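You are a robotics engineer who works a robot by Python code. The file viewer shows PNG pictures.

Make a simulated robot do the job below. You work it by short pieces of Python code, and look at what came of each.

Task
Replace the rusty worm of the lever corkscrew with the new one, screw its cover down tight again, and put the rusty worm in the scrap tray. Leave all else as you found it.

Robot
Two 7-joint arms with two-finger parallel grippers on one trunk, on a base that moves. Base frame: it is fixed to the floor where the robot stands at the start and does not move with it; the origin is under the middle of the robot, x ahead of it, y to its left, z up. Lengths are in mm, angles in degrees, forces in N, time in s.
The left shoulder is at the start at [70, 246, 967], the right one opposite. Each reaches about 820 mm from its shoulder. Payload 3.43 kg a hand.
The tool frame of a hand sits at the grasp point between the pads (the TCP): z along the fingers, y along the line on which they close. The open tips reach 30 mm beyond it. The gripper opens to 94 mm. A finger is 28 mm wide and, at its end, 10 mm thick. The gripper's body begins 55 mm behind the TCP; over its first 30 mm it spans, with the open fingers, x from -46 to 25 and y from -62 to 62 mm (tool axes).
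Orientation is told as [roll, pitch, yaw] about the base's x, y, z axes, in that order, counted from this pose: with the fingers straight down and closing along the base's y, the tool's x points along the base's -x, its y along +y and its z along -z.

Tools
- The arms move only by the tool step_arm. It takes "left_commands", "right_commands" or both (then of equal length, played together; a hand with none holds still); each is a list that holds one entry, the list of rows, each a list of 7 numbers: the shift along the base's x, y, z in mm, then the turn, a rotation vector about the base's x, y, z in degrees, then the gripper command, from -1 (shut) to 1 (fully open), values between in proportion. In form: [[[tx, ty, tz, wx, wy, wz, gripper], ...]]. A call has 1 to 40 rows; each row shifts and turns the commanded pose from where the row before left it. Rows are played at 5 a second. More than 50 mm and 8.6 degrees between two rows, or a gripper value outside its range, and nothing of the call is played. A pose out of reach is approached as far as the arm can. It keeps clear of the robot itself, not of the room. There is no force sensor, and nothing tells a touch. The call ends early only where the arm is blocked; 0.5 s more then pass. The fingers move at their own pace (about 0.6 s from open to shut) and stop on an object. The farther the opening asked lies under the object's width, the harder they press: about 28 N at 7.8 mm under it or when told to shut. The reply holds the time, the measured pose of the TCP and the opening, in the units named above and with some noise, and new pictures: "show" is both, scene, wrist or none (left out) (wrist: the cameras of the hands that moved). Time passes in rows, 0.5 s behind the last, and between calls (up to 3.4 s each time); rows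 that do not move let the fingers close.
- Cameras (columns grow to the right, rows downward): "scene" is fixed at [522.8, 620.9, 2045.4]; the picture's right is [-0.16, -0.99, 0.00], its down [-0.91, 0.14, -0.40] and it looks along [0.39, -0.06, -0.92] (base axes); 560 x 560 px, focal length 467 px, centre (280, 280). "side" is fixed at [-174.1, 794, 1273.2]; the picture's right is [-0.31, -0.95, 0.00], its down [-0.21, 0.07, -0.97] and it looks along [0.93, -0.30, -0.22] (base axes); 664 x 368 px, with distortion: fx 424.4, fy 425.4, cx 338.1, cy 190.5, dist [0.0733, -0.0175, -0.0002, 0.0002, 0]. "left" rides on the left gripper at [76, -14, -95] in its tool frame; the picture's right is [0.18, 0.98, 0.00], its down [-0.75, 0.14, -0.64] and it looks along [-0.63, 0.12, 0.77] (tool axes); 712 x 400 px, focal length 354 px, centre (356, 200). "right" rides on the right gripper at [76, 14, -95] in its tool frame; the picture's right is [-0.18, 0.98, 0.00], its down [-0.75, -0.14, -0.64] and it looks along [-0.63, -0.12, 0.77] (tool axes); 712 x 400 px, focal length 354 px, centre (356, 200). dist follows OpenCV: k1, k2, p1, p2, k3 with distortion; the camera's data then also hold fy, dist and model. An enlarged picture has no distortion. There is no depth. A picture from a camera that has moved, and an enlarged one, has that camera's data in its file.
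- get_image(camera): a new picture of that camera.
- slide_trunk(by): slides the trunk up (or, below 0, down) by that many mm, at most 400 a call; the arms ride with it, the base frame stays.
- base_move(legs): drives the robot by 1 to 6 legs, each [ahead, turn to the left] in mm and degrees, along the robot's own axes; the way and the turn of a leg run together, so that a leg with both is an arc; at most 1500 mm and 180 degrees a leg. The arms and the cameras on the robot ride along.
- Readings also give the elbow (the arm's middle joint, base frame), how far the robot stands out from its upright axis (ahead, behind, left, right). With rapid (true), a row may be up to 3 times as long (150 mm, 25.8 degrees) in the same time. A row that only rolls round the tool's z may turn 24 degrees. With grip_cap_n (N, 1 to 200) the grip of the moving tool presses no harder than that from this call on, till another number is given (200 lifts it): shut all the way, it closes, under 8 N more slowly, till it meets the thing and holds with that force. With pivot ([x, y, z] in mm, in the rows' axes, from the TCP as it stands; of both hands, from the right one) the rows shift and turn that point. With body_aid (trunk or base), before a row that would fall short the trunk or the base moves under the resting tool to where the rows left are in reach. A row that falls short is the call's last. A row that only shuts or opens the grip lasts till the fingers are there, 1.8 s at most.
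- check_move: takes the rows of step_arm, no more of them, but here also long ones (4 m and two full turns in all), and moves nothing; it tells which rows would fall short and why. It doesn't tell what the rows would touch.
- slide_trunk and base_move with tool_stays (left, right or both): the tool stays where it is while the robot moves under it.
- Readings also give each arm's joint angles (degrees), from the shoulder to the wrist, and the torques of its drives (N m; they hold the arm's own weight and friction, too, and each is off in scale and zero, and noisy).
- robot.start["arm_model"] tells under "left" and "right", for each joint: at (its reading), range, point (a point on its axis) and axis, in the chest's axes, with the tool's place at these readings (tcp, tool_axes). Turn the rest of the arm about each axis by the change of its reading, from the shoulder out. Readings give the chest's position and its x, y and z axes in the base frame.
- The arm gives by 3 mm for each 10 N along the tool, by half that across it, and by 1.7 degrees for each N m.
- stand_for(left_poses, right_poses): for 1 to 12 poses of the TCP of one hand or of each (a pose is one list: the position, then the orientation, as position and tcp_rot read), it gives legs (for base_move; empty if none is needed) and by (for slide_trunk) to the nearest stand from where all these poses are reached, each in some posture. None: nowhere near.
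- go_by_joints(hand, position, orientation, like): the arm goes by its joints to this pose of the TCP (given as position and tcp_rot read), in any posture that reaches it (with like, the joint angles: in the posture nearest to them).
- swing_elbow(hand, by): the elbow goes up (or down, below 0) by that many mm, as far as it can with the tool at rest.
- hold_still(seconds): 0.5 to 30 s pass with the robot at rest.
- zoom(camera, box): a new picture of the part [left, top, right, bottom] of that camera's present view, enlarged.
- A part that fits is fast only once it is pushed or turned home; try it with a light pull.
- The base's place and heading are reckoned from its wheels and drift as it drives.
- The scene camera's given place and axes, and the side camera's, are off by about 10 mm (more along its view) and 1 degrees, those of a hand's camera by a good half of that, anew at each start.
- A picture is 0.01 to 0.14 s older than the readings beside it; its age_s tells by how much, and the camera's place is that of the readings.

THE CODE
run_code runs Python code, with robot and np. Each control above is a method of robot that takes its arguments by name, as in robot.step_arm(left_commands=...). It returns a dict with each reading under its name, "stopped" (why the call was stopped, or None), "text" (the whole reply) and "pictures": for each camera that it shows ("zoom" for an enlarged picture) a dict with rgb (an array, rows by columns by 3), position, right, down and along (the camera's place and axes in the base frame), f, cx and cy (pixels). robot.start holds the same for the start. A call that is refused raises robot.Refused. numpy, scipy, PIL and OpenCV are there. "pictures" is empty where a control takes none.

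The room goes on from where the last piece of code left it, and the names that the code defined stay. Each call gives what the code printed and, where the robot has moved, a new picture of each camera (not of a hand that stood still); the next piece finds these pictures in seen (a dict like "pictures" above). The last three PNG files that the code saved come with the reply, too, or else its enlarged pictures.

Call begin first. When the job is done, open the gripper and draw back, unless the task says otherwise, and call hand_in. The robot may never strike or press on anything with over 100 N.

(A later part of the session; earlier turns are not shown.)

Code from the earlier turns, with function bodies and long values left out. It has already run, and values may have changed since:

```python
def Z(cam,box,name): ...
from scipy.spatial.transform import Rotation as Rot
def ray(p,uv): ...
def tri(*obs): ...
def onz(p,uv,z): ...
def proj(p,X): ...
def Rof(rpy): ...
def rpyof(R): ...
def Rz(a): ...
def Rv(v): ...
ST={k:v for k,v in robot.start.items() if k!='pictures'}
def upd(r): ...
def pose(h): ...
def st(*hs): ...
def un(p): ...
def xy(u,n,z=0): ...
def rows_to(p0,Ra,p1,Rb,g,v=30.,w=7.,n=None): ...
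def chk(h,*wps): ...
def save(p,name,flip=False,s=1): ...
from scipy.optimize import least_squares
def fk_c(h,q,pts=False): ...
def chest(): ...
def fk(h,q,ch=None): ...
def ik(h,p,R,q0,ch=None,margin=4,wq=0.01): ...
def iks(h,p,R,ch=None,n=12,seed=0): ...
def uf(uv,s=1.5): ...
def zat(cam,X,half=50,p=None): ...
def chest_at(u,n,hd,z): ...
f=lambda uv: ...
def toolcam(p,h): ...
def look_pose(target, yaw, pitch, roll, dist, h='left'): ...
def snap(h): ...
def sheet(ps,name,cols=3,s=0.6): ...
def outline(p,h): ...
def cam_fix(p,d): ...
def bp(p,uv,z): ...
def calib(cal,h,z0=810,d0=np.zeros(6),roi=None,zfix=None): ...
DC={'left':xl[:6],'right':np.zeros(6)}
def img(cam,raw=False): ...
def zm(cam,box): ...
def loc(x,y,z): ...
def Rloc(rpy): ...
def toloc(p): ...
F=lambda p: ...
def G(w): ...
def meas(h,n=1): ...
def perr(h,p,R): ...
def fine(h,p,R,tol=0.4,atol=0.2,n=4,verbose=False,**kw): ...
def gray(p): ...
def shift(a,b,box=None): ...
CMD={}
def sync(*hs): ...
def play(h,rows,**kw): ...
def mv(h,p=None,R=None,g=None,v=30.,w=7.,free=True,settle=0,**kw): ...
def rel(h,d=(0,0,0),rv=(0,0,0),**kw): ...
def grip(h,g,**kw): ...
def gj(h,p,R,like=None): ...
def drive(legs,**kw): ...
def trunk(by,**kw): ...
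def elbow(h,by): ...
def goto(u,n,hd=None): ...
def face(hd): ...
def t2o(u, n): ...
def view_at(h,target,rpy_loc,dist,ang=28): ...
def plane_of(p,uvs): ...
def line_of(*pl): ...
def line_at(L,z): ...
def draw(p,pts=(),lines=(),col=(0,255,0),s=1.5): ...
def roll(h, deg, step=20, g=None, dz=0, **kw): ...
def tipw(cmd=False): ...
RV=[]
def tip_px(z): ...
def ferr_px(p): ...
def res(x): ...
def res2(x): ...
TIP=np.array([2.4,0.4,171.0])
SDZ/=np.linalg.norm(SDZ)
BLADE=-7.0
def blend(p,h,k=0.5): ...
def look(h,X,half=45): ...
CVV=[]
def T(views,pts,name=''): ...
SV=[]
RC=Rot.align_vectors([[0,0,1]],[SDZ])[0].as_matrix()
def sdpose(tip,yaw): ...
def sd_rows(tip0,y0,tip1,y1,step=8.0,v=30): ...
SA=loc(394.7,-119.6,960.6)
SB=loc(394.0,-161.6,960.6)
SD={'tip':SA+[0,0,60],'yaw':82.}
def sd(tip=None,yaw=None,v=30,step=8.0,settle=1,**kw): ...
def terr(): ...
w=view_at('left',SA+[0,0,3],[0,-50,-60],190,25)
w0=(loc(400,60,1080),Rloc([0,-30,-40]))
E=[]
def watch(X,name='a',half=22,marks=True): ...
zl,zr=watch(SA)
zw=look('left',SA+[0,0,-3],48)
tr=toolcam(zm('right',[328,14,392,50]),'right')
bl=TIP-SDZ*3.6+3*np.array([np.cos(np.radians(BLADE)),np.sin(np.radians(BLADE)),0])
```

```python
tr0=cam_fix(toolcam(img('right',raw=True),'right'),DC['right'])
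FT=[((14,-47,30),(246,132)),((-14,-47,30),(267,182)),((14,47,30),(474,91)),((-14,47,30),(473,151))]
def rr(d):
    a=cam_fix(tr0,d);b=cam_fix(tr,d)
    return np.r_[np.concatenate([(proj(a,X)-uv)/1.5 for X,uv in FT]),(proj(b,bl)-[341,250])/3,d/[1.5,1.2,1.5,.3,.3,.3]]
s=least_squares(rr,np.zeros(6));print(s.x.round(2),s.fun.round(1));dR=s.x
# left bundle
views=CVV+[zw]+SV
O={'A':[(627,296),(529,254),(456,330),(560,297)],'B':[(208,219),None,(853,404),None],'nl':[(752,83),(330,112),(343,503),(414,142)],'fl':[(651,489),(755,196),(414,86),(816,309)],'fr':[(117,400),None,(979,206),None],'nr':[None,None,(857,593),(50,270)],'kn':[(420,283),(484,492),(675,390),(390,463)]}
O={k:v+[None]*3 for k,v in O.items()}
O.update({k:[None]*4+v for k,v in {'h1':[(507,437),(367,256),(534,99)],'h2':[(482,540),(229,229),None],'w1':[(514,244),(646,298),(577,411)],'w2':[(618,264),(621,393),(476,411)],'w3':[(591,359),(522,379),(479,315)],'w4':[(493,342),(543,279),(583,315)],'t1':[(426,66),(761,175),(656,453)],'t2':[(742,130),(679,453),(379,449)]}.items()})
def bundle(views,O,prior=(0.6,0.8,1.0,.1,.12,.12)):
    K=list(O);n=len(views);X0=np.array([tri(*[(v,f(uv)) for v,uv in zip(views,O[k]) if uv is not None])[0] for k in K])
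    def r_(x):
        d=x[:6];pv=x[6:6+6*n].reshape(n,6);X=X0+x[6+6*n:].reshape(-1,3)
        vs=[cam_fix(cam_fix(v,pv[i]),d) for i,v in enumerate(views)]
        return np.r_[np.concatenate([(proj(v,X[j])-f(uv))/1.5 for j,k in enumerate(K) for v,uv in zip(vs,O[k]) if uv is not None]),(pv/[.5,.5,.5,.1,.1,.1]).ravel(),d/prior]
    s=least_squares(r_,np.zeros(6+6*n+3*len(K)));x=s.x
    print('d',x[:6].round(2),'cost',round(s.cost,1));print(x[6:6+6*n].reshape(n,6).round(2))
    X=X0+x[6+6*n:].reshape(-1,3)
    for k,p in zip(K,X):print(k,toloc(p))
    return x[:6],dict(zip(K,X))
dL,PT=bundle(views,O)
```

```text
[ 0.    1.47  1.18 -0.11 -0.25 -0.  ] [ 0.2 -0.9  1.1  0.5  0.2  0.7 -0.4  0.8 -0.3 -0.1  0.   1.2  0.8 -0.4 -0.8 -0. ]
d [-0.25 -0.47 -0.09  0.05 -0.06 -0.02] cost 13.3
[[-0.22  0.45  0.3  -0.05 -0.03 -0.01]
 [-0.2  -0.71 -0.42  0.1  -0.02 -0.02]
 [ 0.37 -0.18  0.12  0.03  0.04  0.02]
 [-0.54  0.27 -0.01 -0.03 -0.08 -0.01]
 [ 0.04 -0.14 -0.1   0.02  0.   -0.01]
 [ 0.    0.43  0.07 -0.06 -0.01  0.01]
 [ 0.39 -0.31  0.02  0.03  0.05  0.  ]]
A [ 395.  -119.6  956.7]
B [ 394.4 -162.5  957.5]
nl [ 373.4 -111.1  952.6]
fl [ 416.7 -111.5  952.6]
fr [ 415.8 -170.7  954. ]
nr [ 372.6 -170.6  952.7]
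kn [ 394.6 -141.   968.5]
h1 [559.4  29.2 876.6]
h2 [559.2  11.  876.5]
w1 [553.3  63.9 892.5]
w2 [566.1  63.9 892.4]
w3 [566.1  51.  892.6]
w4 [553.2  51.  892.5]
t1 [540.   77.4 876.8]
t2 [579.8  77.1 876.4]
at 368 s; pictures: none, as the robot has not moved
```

```python
DC['left']=DC['left']+dL;DC['right']=DC['right']+dR
def jac(p,X): return np.stack([(proj(p,X+e*.5)-proj(p,X-e*.5)) for e in np.eye(3)],1)
def relerr(zl,zr,sl,tl,sr):
    X=tipw();Jl=jac(zl,X);Jr=jac(zr,X);trr=proj(zr,X)
    A=np.vstack([Jl,Jr]);b=np.r_[np.array(sl)-tl,np.array(sr)-trr];d,*_=np.linalg.lstsq(A,b,rcond=None)
    print('screw-tip (local)',(Rz(-50.8)@d).round(2),'res px',(A@d-b).round(1));return d
zl,zr=watch(SA)
d=relerr(zl,zr,(404,143),(371,316),(334,222))
SAc=SD['tip']+d;print(toloc(SAc))
sd(SAc+[0,0,2],v=3)
zl,zr=watch(SAc,half=16,marks=False);print(terr())
```

```text
screw-tip (local) [-0.62  1.21 -9.78] res px [-4.8  0.5  2.8 -4.3]
[ 394.1 -118.4  956.8]
[ 1.93387063 -1.14689806  1.07065104]
at 370 s; pictures: scene, right, side, a.png
```

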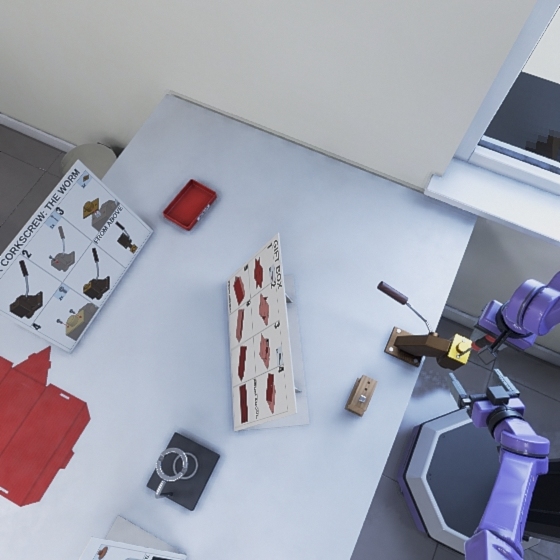

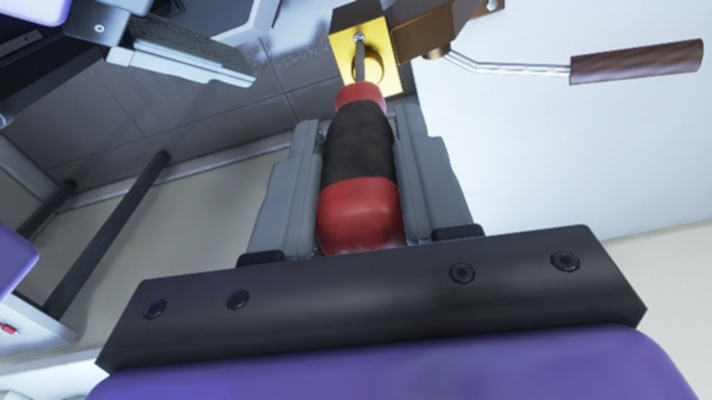

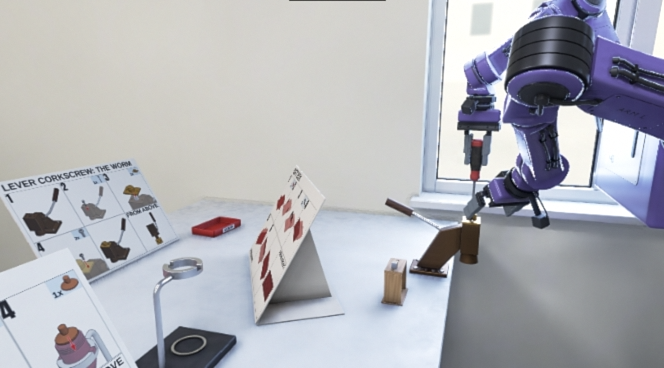

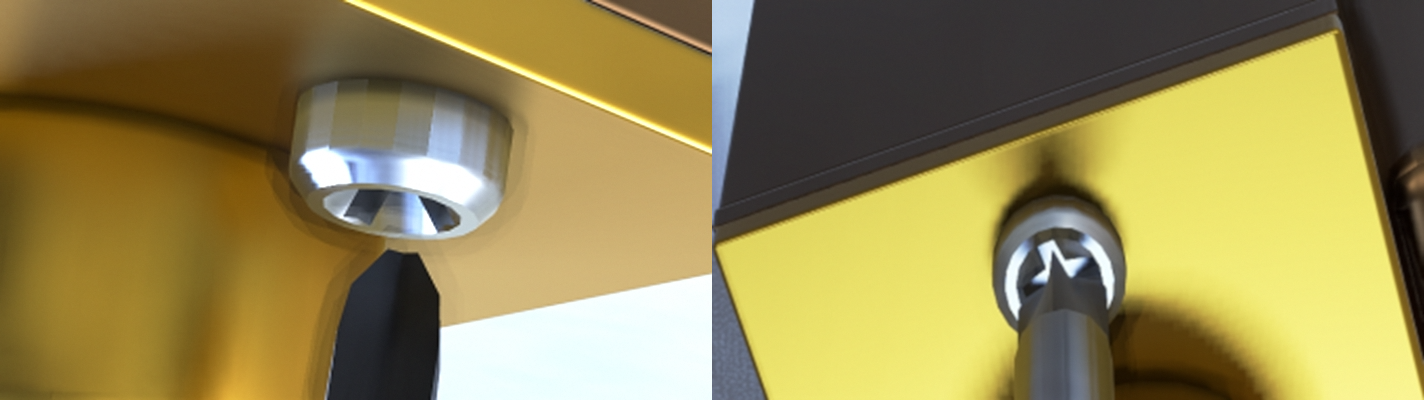

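```python
d=relerr(zl,zr,(391,211),(402,252),(347,282))
SAc=SAc+np.r_[d[:2],0]
def jacz(h='right'):
    q=np.array(ST[h+'_joint angles']);p0=fk(h,q)[0];R0_=fk(h,q)[1];J=[]
    for i in range(7):
        q2=q.copy();q2[i]+=0.5;p,R,_=fk(h,q2);J.append(np.r_[(p-p0)/1000,Rot.from_matrix(R@R0_.T).as_rotvec()]/np.radians(.5))
    return np.array(J)
def tq(h='right',n=3):
    T_=[]
    for i in range(n): upd(robot.hold_still(seconds=0.5));T_.append(ST[h+'_joint torques'])
    return np.mean(T_,0)
sd(SAc+[0,0,1]);t0=tq();J=jacz();print(J[:,2].round(2))
ims=[]
for z in(-1,-2.5,-4,-5.5,-7):
    sd(SAc+[0,0,z]);t=tq();print(z,terr().round(1),(t-t0).round(2),'Fz',round(-((t-t0)@J[:,2])/(J[:,2]@J[:,2]),1))
    ims.append(look('left',SAc,16))
sheet(ims,'a')
```

```text
screw-tip (local) [ 0.33 -1.59 -2.04] res px [ 0.1 -0.  -0.1  0.1]
[ 0.32  0.12  0.14 -0.26 -0.   -0.   -0.  ]
-1 [1.2 0.1 1.5] [ 0.3   0.32  0.   -0.05  0.03  0.01  0.02] Fz -0.7
-2.5 [0.3 0.7 0.4] [-0.23  0.16 -0.46  0.38 -0.23 -0.04  0.06] Fz 1.1
-4 [0.9 1.2 2.9] [-1.39 -0.2  -0.9   1.   -0.18  0.05 -0.01] Fz 4.2
-5.5 [0.6 1.2 4.4] [-1.74 -0.09 -1.02  1.26 -0.11  0.14  0.02] Fz 5.1
-7 [1.  1.1 5.9] [-3.34 -0.88 -1.63  2.77 -0.16  0.09  0.04] Fz 10.4
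at 386 s; pictures: scene, right, side, a.png
```

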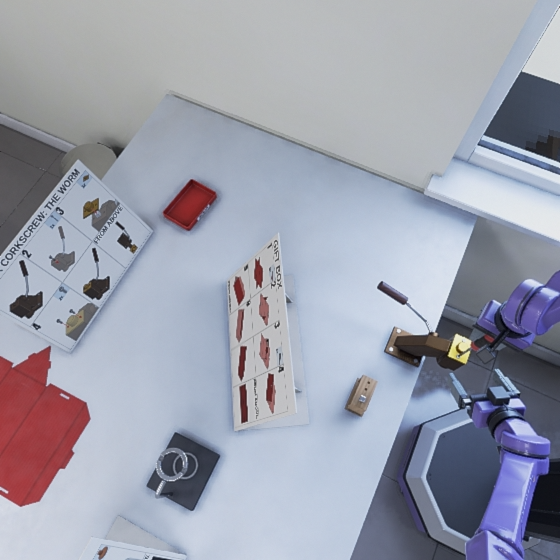

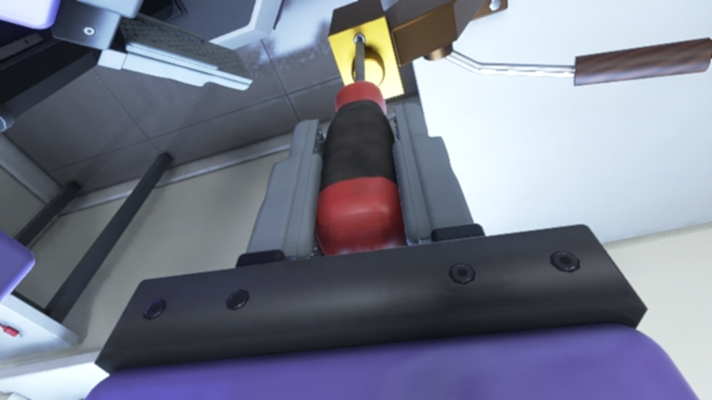

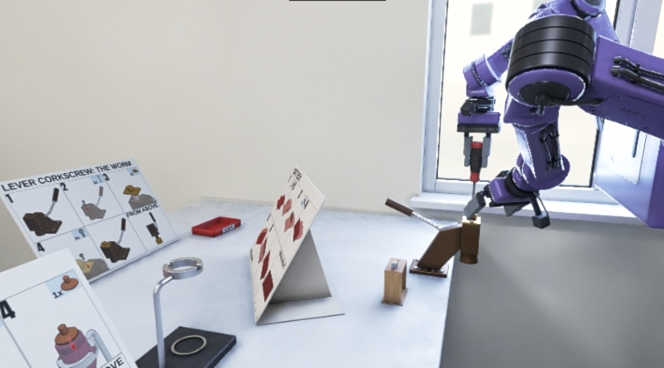

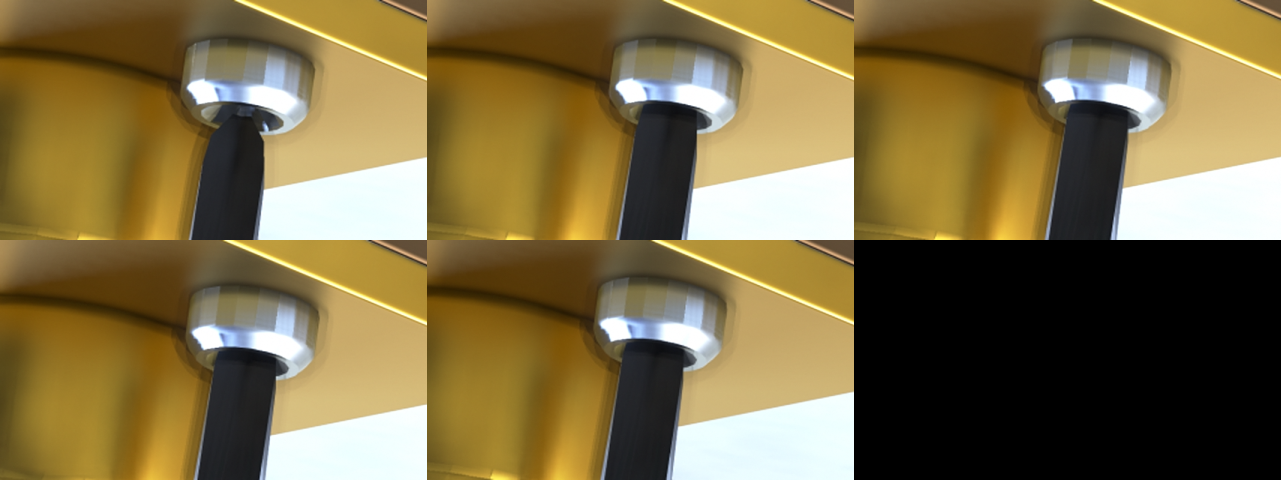

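```python
sd(SAc+[0,0,-8])
ims=[]
def shot(X,half=16):
    a=look('left',X,half);b=zm('right',[340,26,379,48]);return np.hstack([a['rgb'],b['rgb']])
ims.append(shot(SAc))
for y in(-88,-78,-68,-53,-38):
    sd(yaw=y,step=5);t=tq(n=2);print(y,terr().round(1),(t-t0).round(2),ST['right_opening'],round(ST['right_tcp_rot'][2]-50.8,1))
    ims.append(shot(SAc))
sheet(ims,'a',cols=2,s=0.5)
```

```text
-88 [0.8 1.  6.9] [-3.44 -0.94 -1.98  2.97 -0.16  0.06 -0.02] 30.0 -87.8
-78 [0.9 1.2 6.5] [-3.42 -1.41 -1.64  3.25 -0.16  0.2   0.03] 30.0 -78.0
-68 [1.  0.9 6.3] [-3.94 -1.69 -1.32  2.99 -0.16  0.08  0.01] 30.0 -68.1
-53 [1.  0.3 6.3] [-4.02 -1.76 -1.05  3.25 -0.11  0.15 -0.04] 30.0 -53.2
-38 [1.5 0.4 6.4] [-3.51 -1.67 -0.6   3.92  0.03  0.36  0.03] 30.0 -38.2
at 399 s; pictures: scene, right, side, a.png
```

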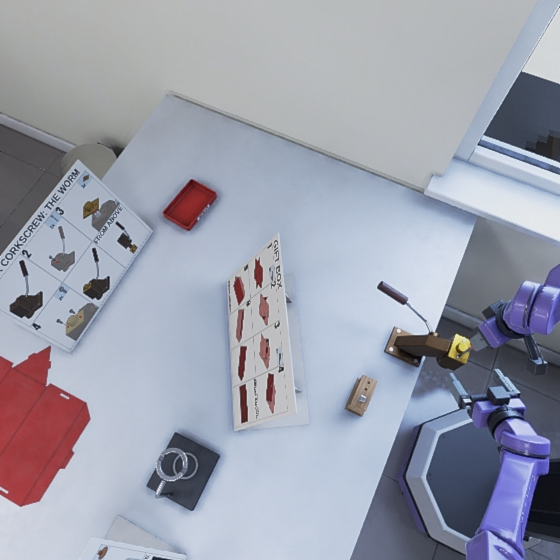

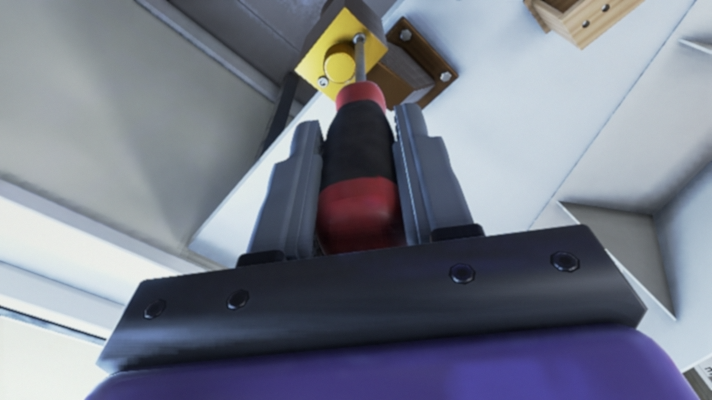

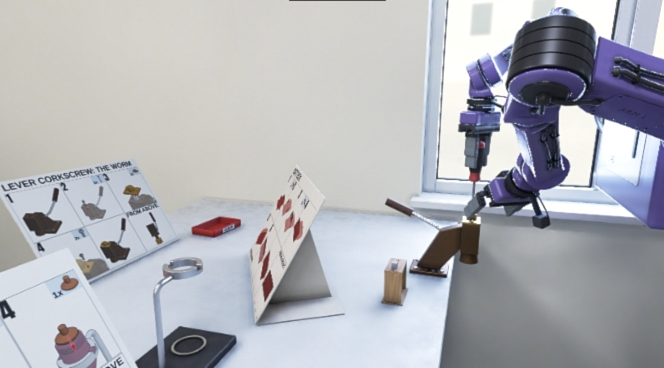

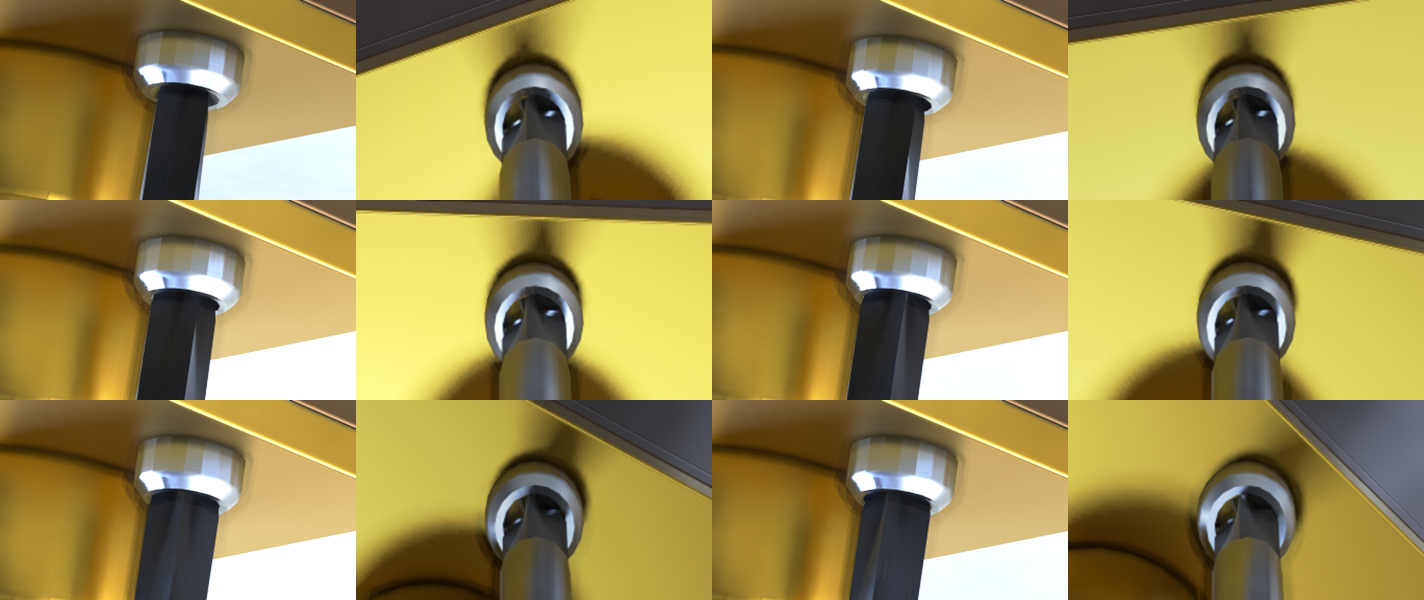

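```python
ims=[];LZ=[]
for y in(22,82,142,202,262):
    sd(yaw=y,step=7);t=tq(n=1);print(y,terr().round(1),(t-t0).round(2),ST['right_opening'],ST['stands out'])
    ims.append(shot(SAc))
sheet(ims,'a',cols=2,s=0.5)
```

```text
22 [2.3 0.6 6.8] [-3.52 -2.6  -0.83  4.12 -0.04  0.25  0.02] 30.0 [444.0, 272.0, 424.0, 487.0]
82 [1.5 1.2 7.1] [-2.04 -2.65  0.15  4.22 -0.09 -0.05  0.01] 30.0 [449.0, 272.0, 424.0, 501.0]
142 [1.7 2.  6.8] [-2.53 -2.68 -0.55  4.94 -0.05 -0.17 -0.02] 30.0 [471.0, 272.0, 424.0, 501.0]
202 [0.9 1.6 6.6] [-1.84 -1.88 -0.73  5.05  0.1   0.07  0.08] 30.0 [496.0, 272.0, 424.0, 496.0]
262 [ 0.2 -0.   7.1] [-1.7  -1.59 -0.53  5.44 -0.13  0.02 -0.01] 30.0 [453.0, 272.0, 425.0, 497.0]
at 415 s; pictures: scene, right, side, a.png
```

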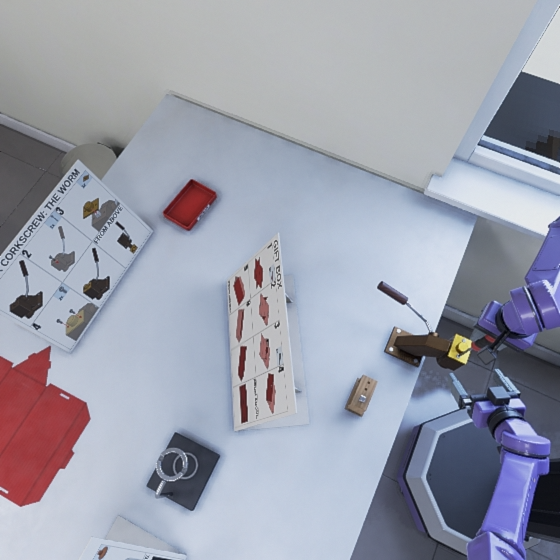

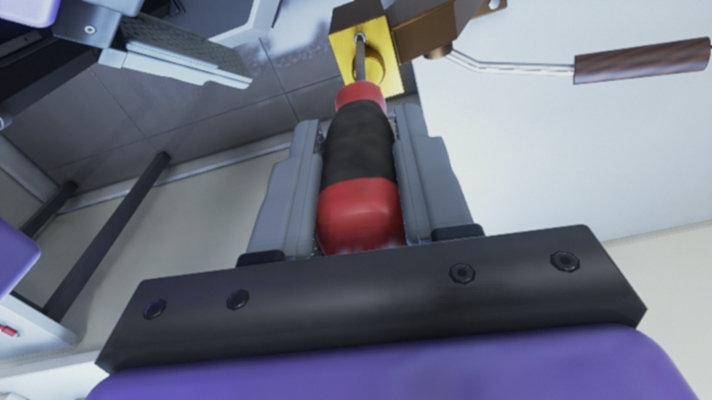

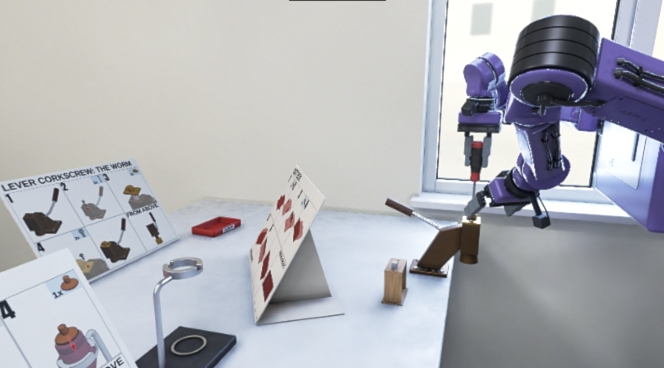

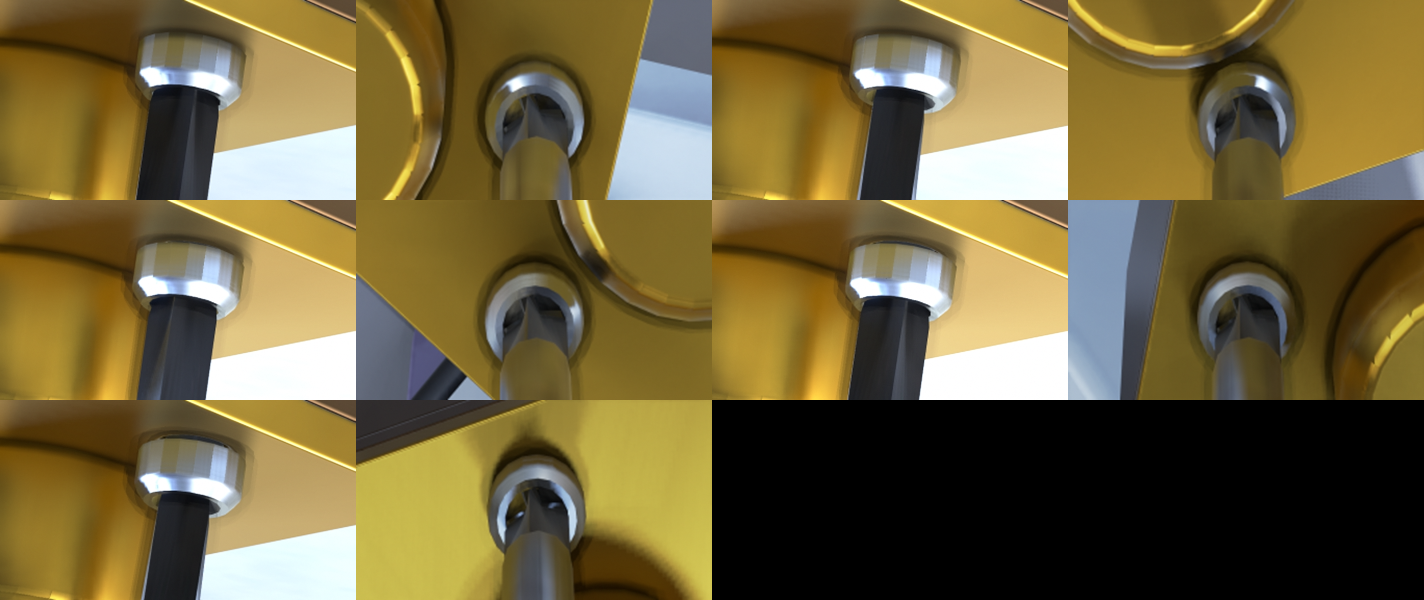

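```python
LBOX=[338,76,409,116]
def lshot(box=None):
    upd(robot.hold_still(seconds=0.5));return blend(zm('left',box or LBOX),'left')
def rshot(): return zm('right',[328,14,392,50])
rise=0.7
sd(SAc+[0,0,rise+4],v=3)
a=lshot();b=rshot()
sd(yaw=-98,step=8.3);sd(SAc+[0,0,rise+2],v=3)
c=lshot();d_=rshot();sheet([a,b,c,d_],'a',cols=2,s=1);print(terr(),ST['right_joint angles'])
```

```text
[ 0.95807069 -0.12631103  1.36549559] [166.5, 13.4, 30.1, 119.7, -4.1, -67.6, 156.3]
at 428 s; pictures: scene, right, side, a.png
```

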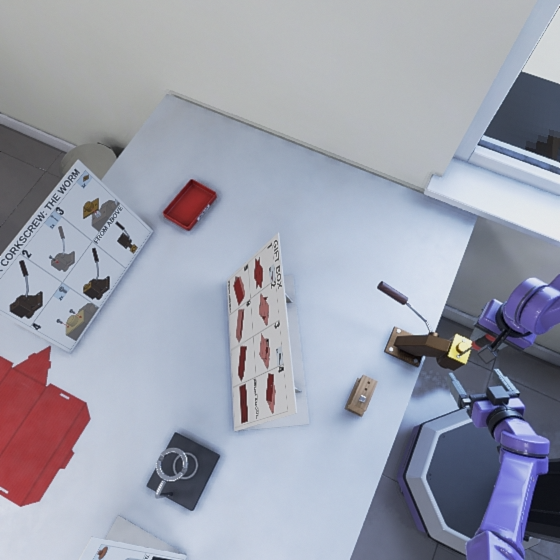

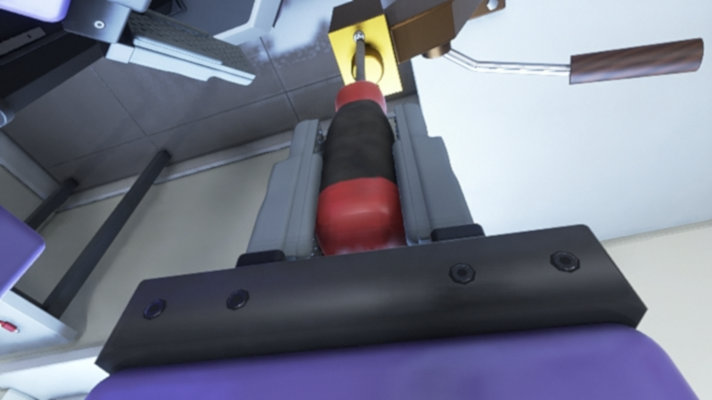

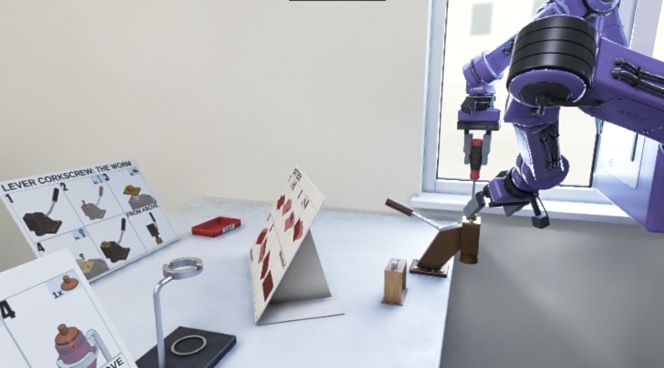

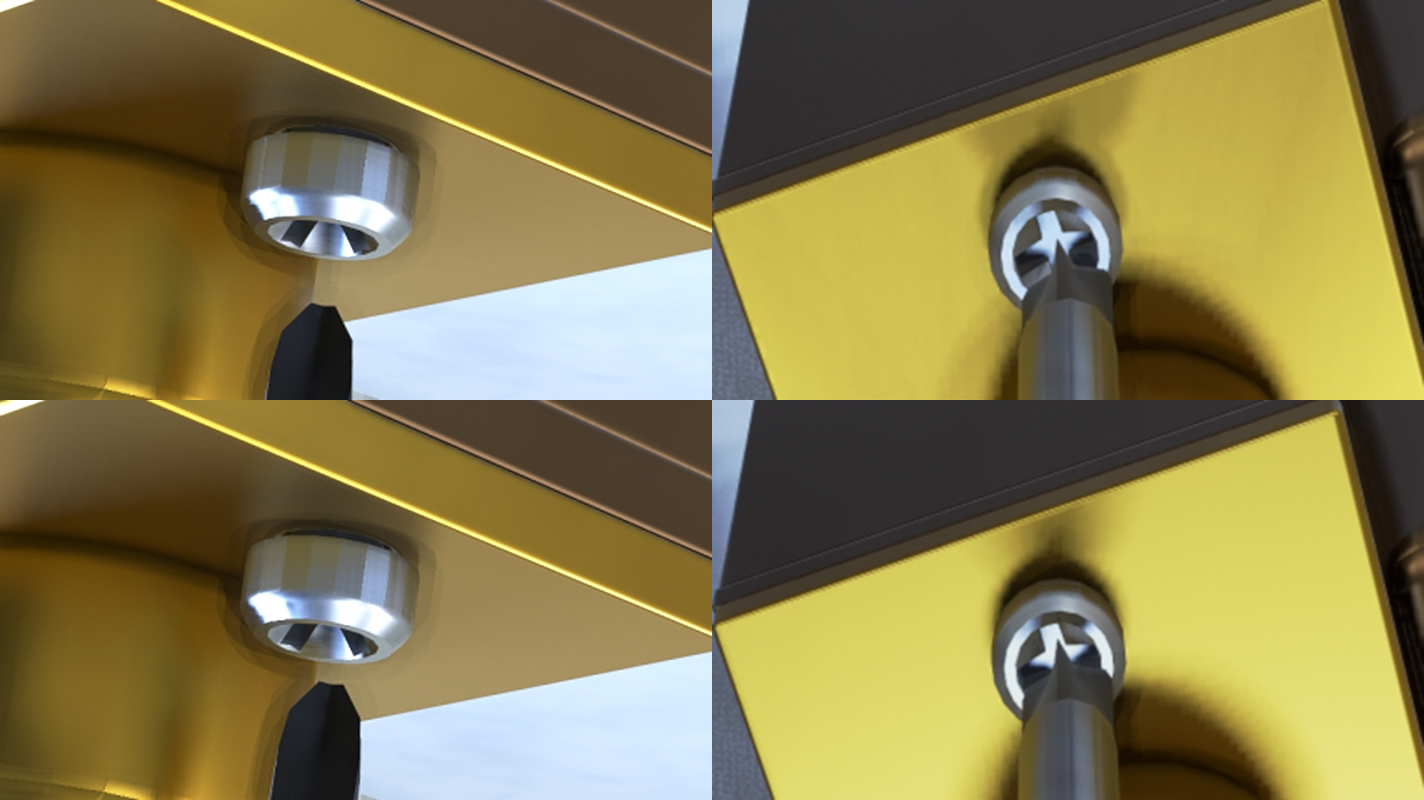

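```python
rl=a['right'].copy();rl[2]=0;rl/=np.linalg.norm(rl)
SAc=SAc-0.4*rl
def stroke(Sc,rise,y0,y1,press=7,pitch=0.7,back=True):
    dz=pitch*(y1-y0)/360
    sd(Sc+[0,0,rise-2],y0,v=2,settle=0);sd(Sc+[0,0,rise-press],v=2.5)
    e0=terr();s0=lshot()
    sd(Sc+[0,0,rise-press+dz],y1,step=8.3);e1=terr();t=tq(n=1);s1=lshot()
    print('seat',e0.round(1),'end',e1.round(1),t.round(2),ST['right_opening'])
    sd(Sc+[0,0,rise+dz-2],v=2.5,settle=0);sd(Sc+[0,0,rise+dz+4],v=3);s2=lshot()
    return rise+dz,[s0,s1,s2]
def back(Sc,rise,y): sd(Sc+[0,0,rise+4],y,step=8.3,settle=0);sd(Sc+[0,0,rise+2],v=3)
ims=[]
for i in range(2):
    rise,s_=stroke(SAc,rise,-98,262);ims+=s_
    if i==0: back(SAc,rise,-98)
sheet(ims,'a',s=0.65);print(rise)
```

```text
seat [0.1 1.1 5.1] end [0.9 0.8 4.8] [11.18  0.09  2.83  0.09  0.04  0.08 -0.04] 29.9
seat [ 1.2 -0.1  5.3] end [-0.1  0.2  5.9] [ 9.45 -0.28  2.75  0.06  0.07  0.36  0.  ] 29.9
2.0999999999999996
at 468 s; pictures: scene, side, a.png
```

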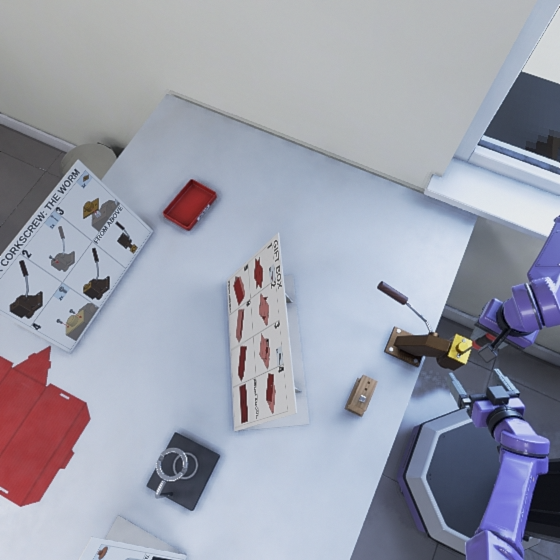

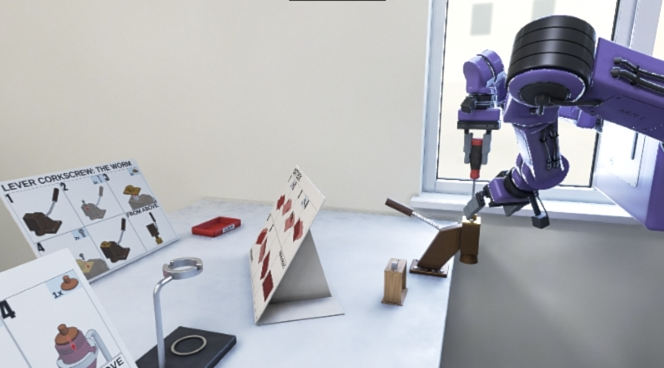

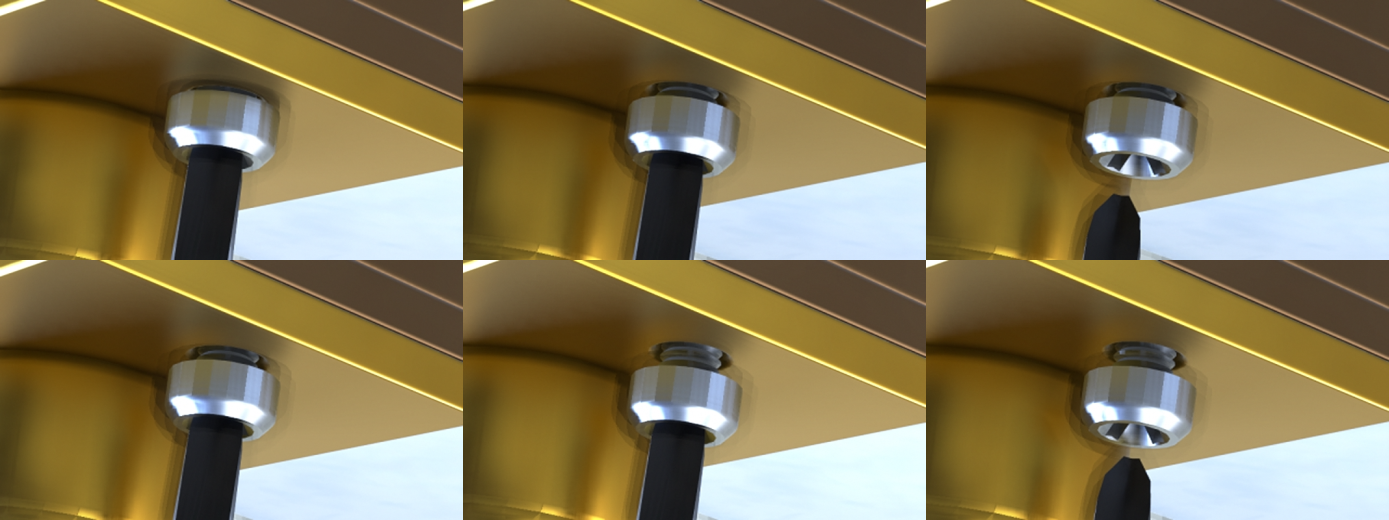

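```python
rise=2.5
LBOX=[330,80,409,124]
back(SAc,rise,-98)
rise,s_=stroke(SAc,rise,-98,262,pitch=0.8,press=6.5);sheet(s_,'a',s=0.65);print(rise)
```

```text
seat [1.9 0.9 4.4] end [-0.7  0.3  5.1] [10.89  0.02  2.83 -0.28  0.04  0.1  -0.1 ] 29.9
3.3
at 493 s; pictures: scene, side, a.png
```

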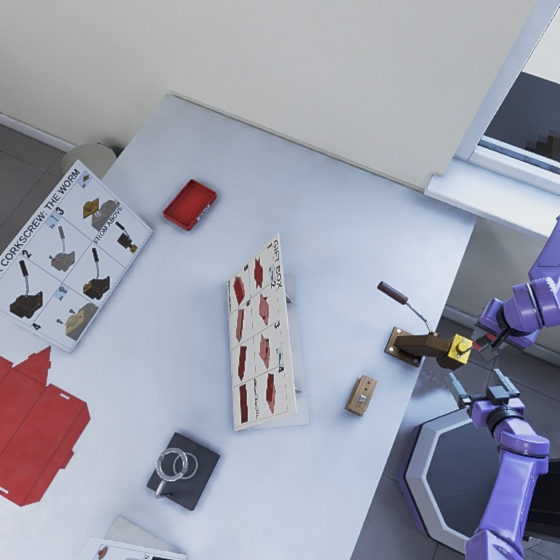

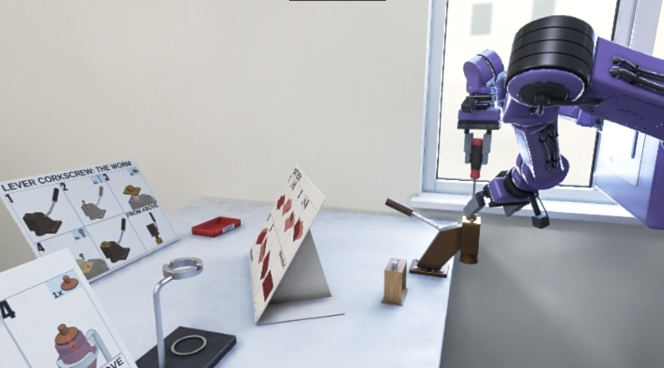

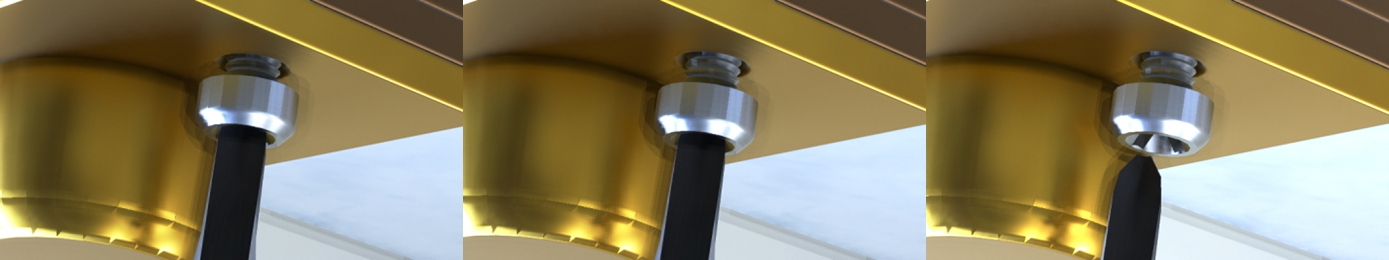

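```python
print(terr().round(1))
sd(SAc+[0,0,rise+7],v=3);print(terr().round(1))
a=lshot([325,80,414,130]);b=rshot()
base=SAc.copy()
save(np.hstack([draw(a,[tipw(),SD['tip']],s=1),b['rgb']]),'a')
g=img('right');print(shift(RV and seen['right'],g,[325,90,395,240]))
hb=zm('right',[300,150,420,260]);save(hb,'b')
print(np.linalg.norm(proj(a,SAc+[0,0,1])-proj(a,SAc)))
```

```text
[ 0.8 -0.9 -1.7]
[ 0.6  1.4 -2.1]
[-0.13370076 -0.23530301]
15.34569616764257
at 494 s; pictures: scene, right, side, a.png, b.png
```

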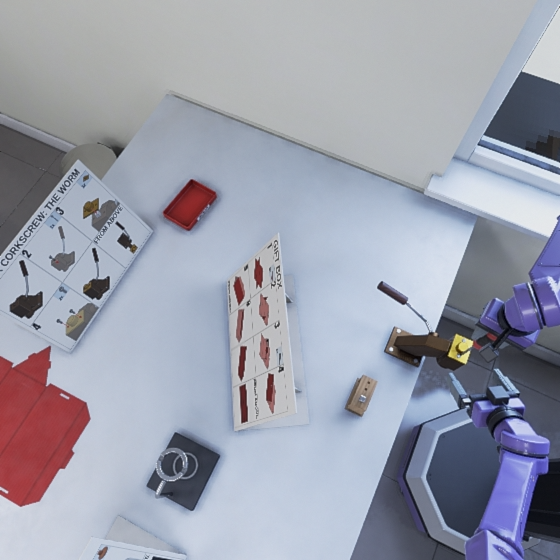

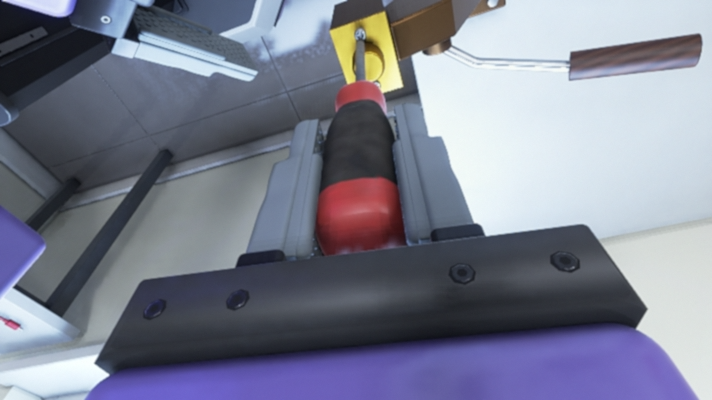

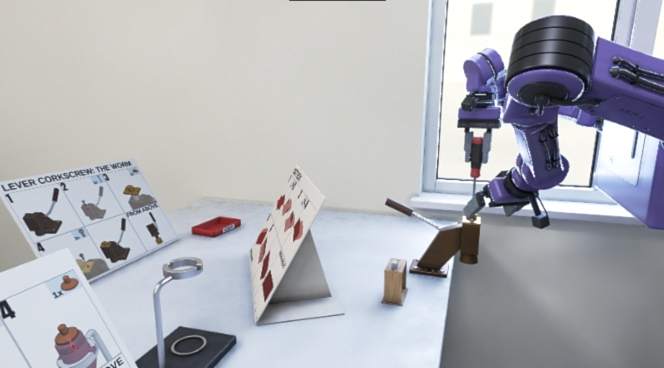

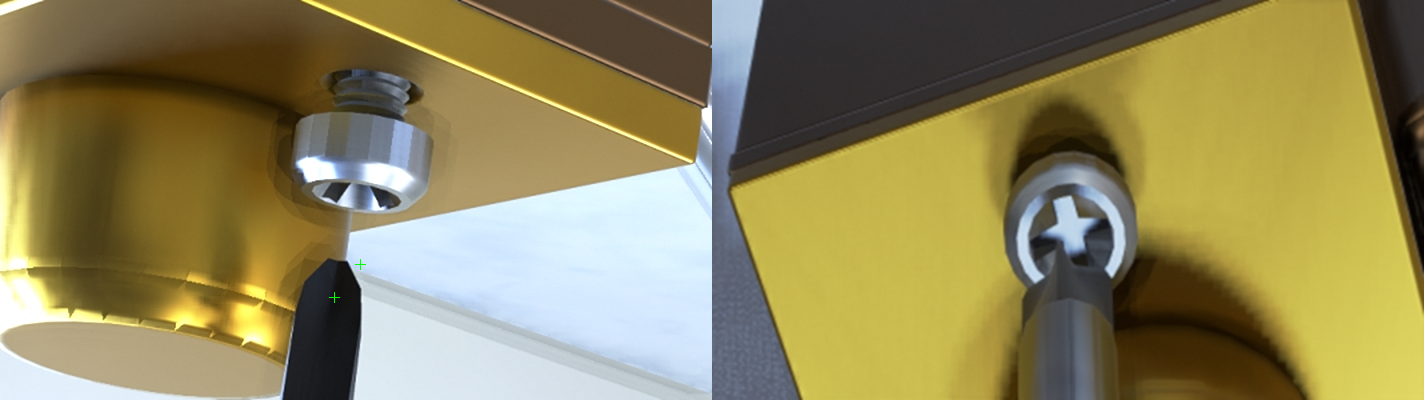

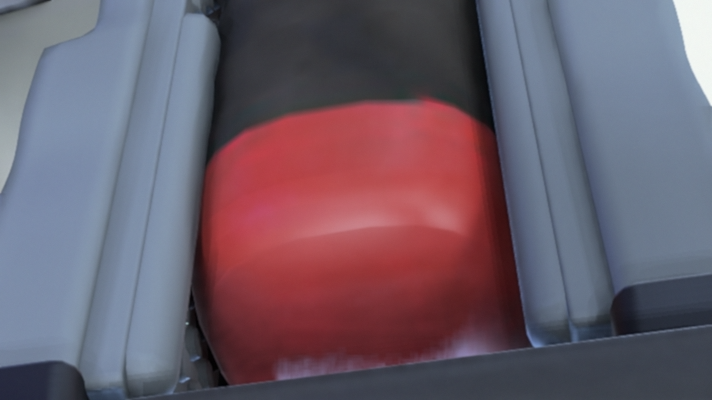

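```python
def stroke(Sc,rise,y0,y1,press=7,pitch=0.8,lift=6):
    dz=pitch*(y1-y0)/360
    sd(Sc+[0,0,rise-2],y0,v=2,settle=0);sd(Sc+[0,0,rise-press],v=2.5)
    e0=terr();s0=lshot()
    sd(Sc+[0,0,rise-press+dz],y1,step=8.3);e1=terr();t=tq(n=1);s1=lshot()
    print('seat',e0.round(1),'end',e1.round(1),t.round(2),ST['right_opening'])
    sd(Sc+[0,0,rise+dz-2],v=2.5,settle=0);sd(Sc+[0,0,rise+dz+lift],v=3);s2=lshot()
    return rise+dz,[s0,s1,s2]
def back(Sc,rise,y): sd(Sc+[0,0,rise+6],y,step=8.3,settle=0);sd(Sc+[0,0,rise+2],v=3)
rise=3.2;LBOX=[325,80,414,130]
back(SAc,rise,-98)
rise,s_=stroke(SAc,rise,-98,262,press=6.5);sheet(s_,'a',s=0.65);print(rise)
```

```text
seat [-0.2 -0.4  4.6] end [0.8 0.2 4.7] [10.9   0.17  3.6  -0.09 -0.13  0.05 -0.08] 29.9
4.0
at 520 s; pictures: scene, side, a.png
```

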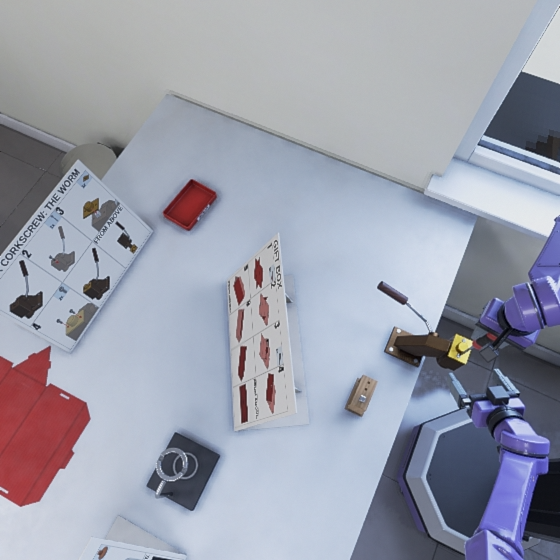

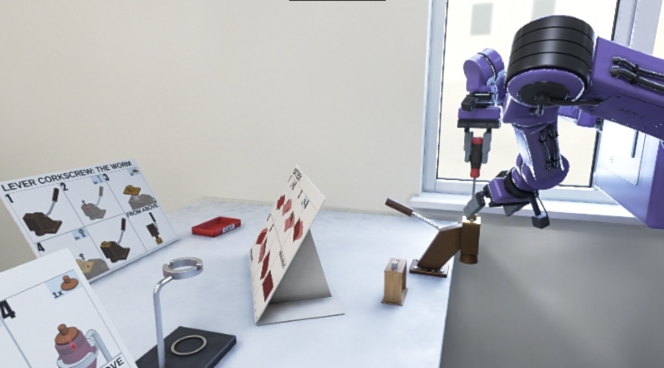

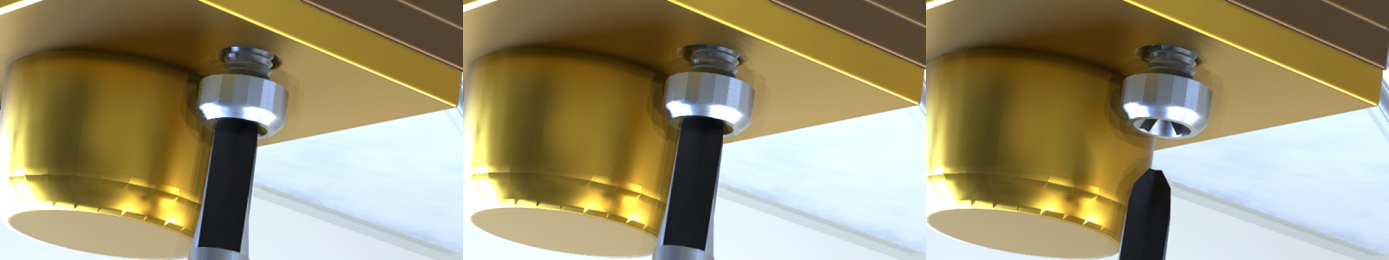

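```python
sd(SAc+[0,0,30],v=8);sd(yaw=82,step=8.3)
SBc=SAc+loc(394.4,-162.0,0)-loc(395.0,-119.6,0)
sd(SBc+[0,0,30],v=15);sd(yaw=-98,step=8.3)
for rpy in([0,-40,-30],[0,-35,-30],[0,-45,-35],[0,-30,-20]):
    w=view_at('left',SBc+[0,0,3],rpy,180,27);print(rpy,toloc(w[0]),chk('left',w)[:150])
```

```text
[0, -40, -30] [ 338.4 -136.4 1011.8] every row is in reach
[0, -35, -30] [ 342.5 -138.8 1016.9] every row is in reach
[0, -45, -35] [ 337.3 -129.3 1006.3] every row is in reach
[0, -30, -20] [ 344.  -149.8 1021.5] every row is in reach
at 532 s; pictures: scene, right, side
```

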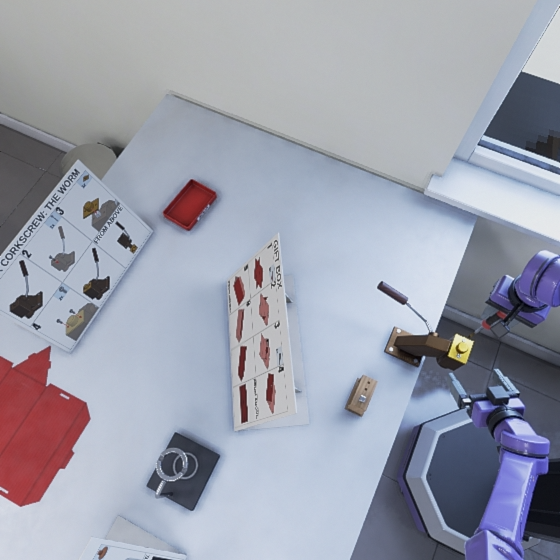

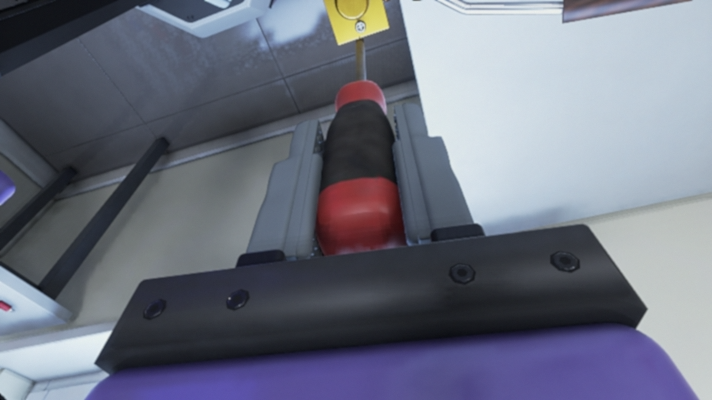

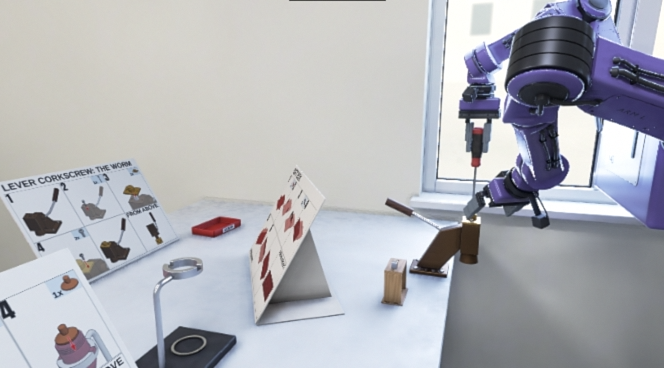

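```python
w=view_at('left',SBc+[0,0,3],[0,-42,-28],195,27);print(toloc(w[0]),chk('left',w)[:150]);WB=w
mv('left',*w,v=15,w=5,settle=1)
sd(SBc+[0,0,8],v=8);sd(SBc+[0,0,2.5],v=3)
zl,zr=watch(SBc,half=20,marks=False);print(terr());st()
```

```text
[ 322.8 -132.5 1014.9] every row is in reach
[ 0.27389658  0.41149544 -2.43222417]
left [619.9, 22.0, 1012.8] [0.2, -41.8, 22.7] open 94.2 q [113.6, -5.8, 70.1, 122.1, -101.3, -82.6, 137.1] elb [380.8, 233.8, 1318.5]
right [687.5, 56.4, 1127.9] [-0.1, -1.1, -46.8] open 29.9 q [164.2, 25.8, 29.1, 123.2, -16.0, -71.5, 162.0] elb [697.7, -242.8, 1464.4]
base [313.6, -146.8, 50.8] chest [312.7, -143.8, 1215.8] out [453.0, 272.0, 309.0, 433.0] t 537.0
at 537 s; pictures: scene, right, left, side, a.png
```

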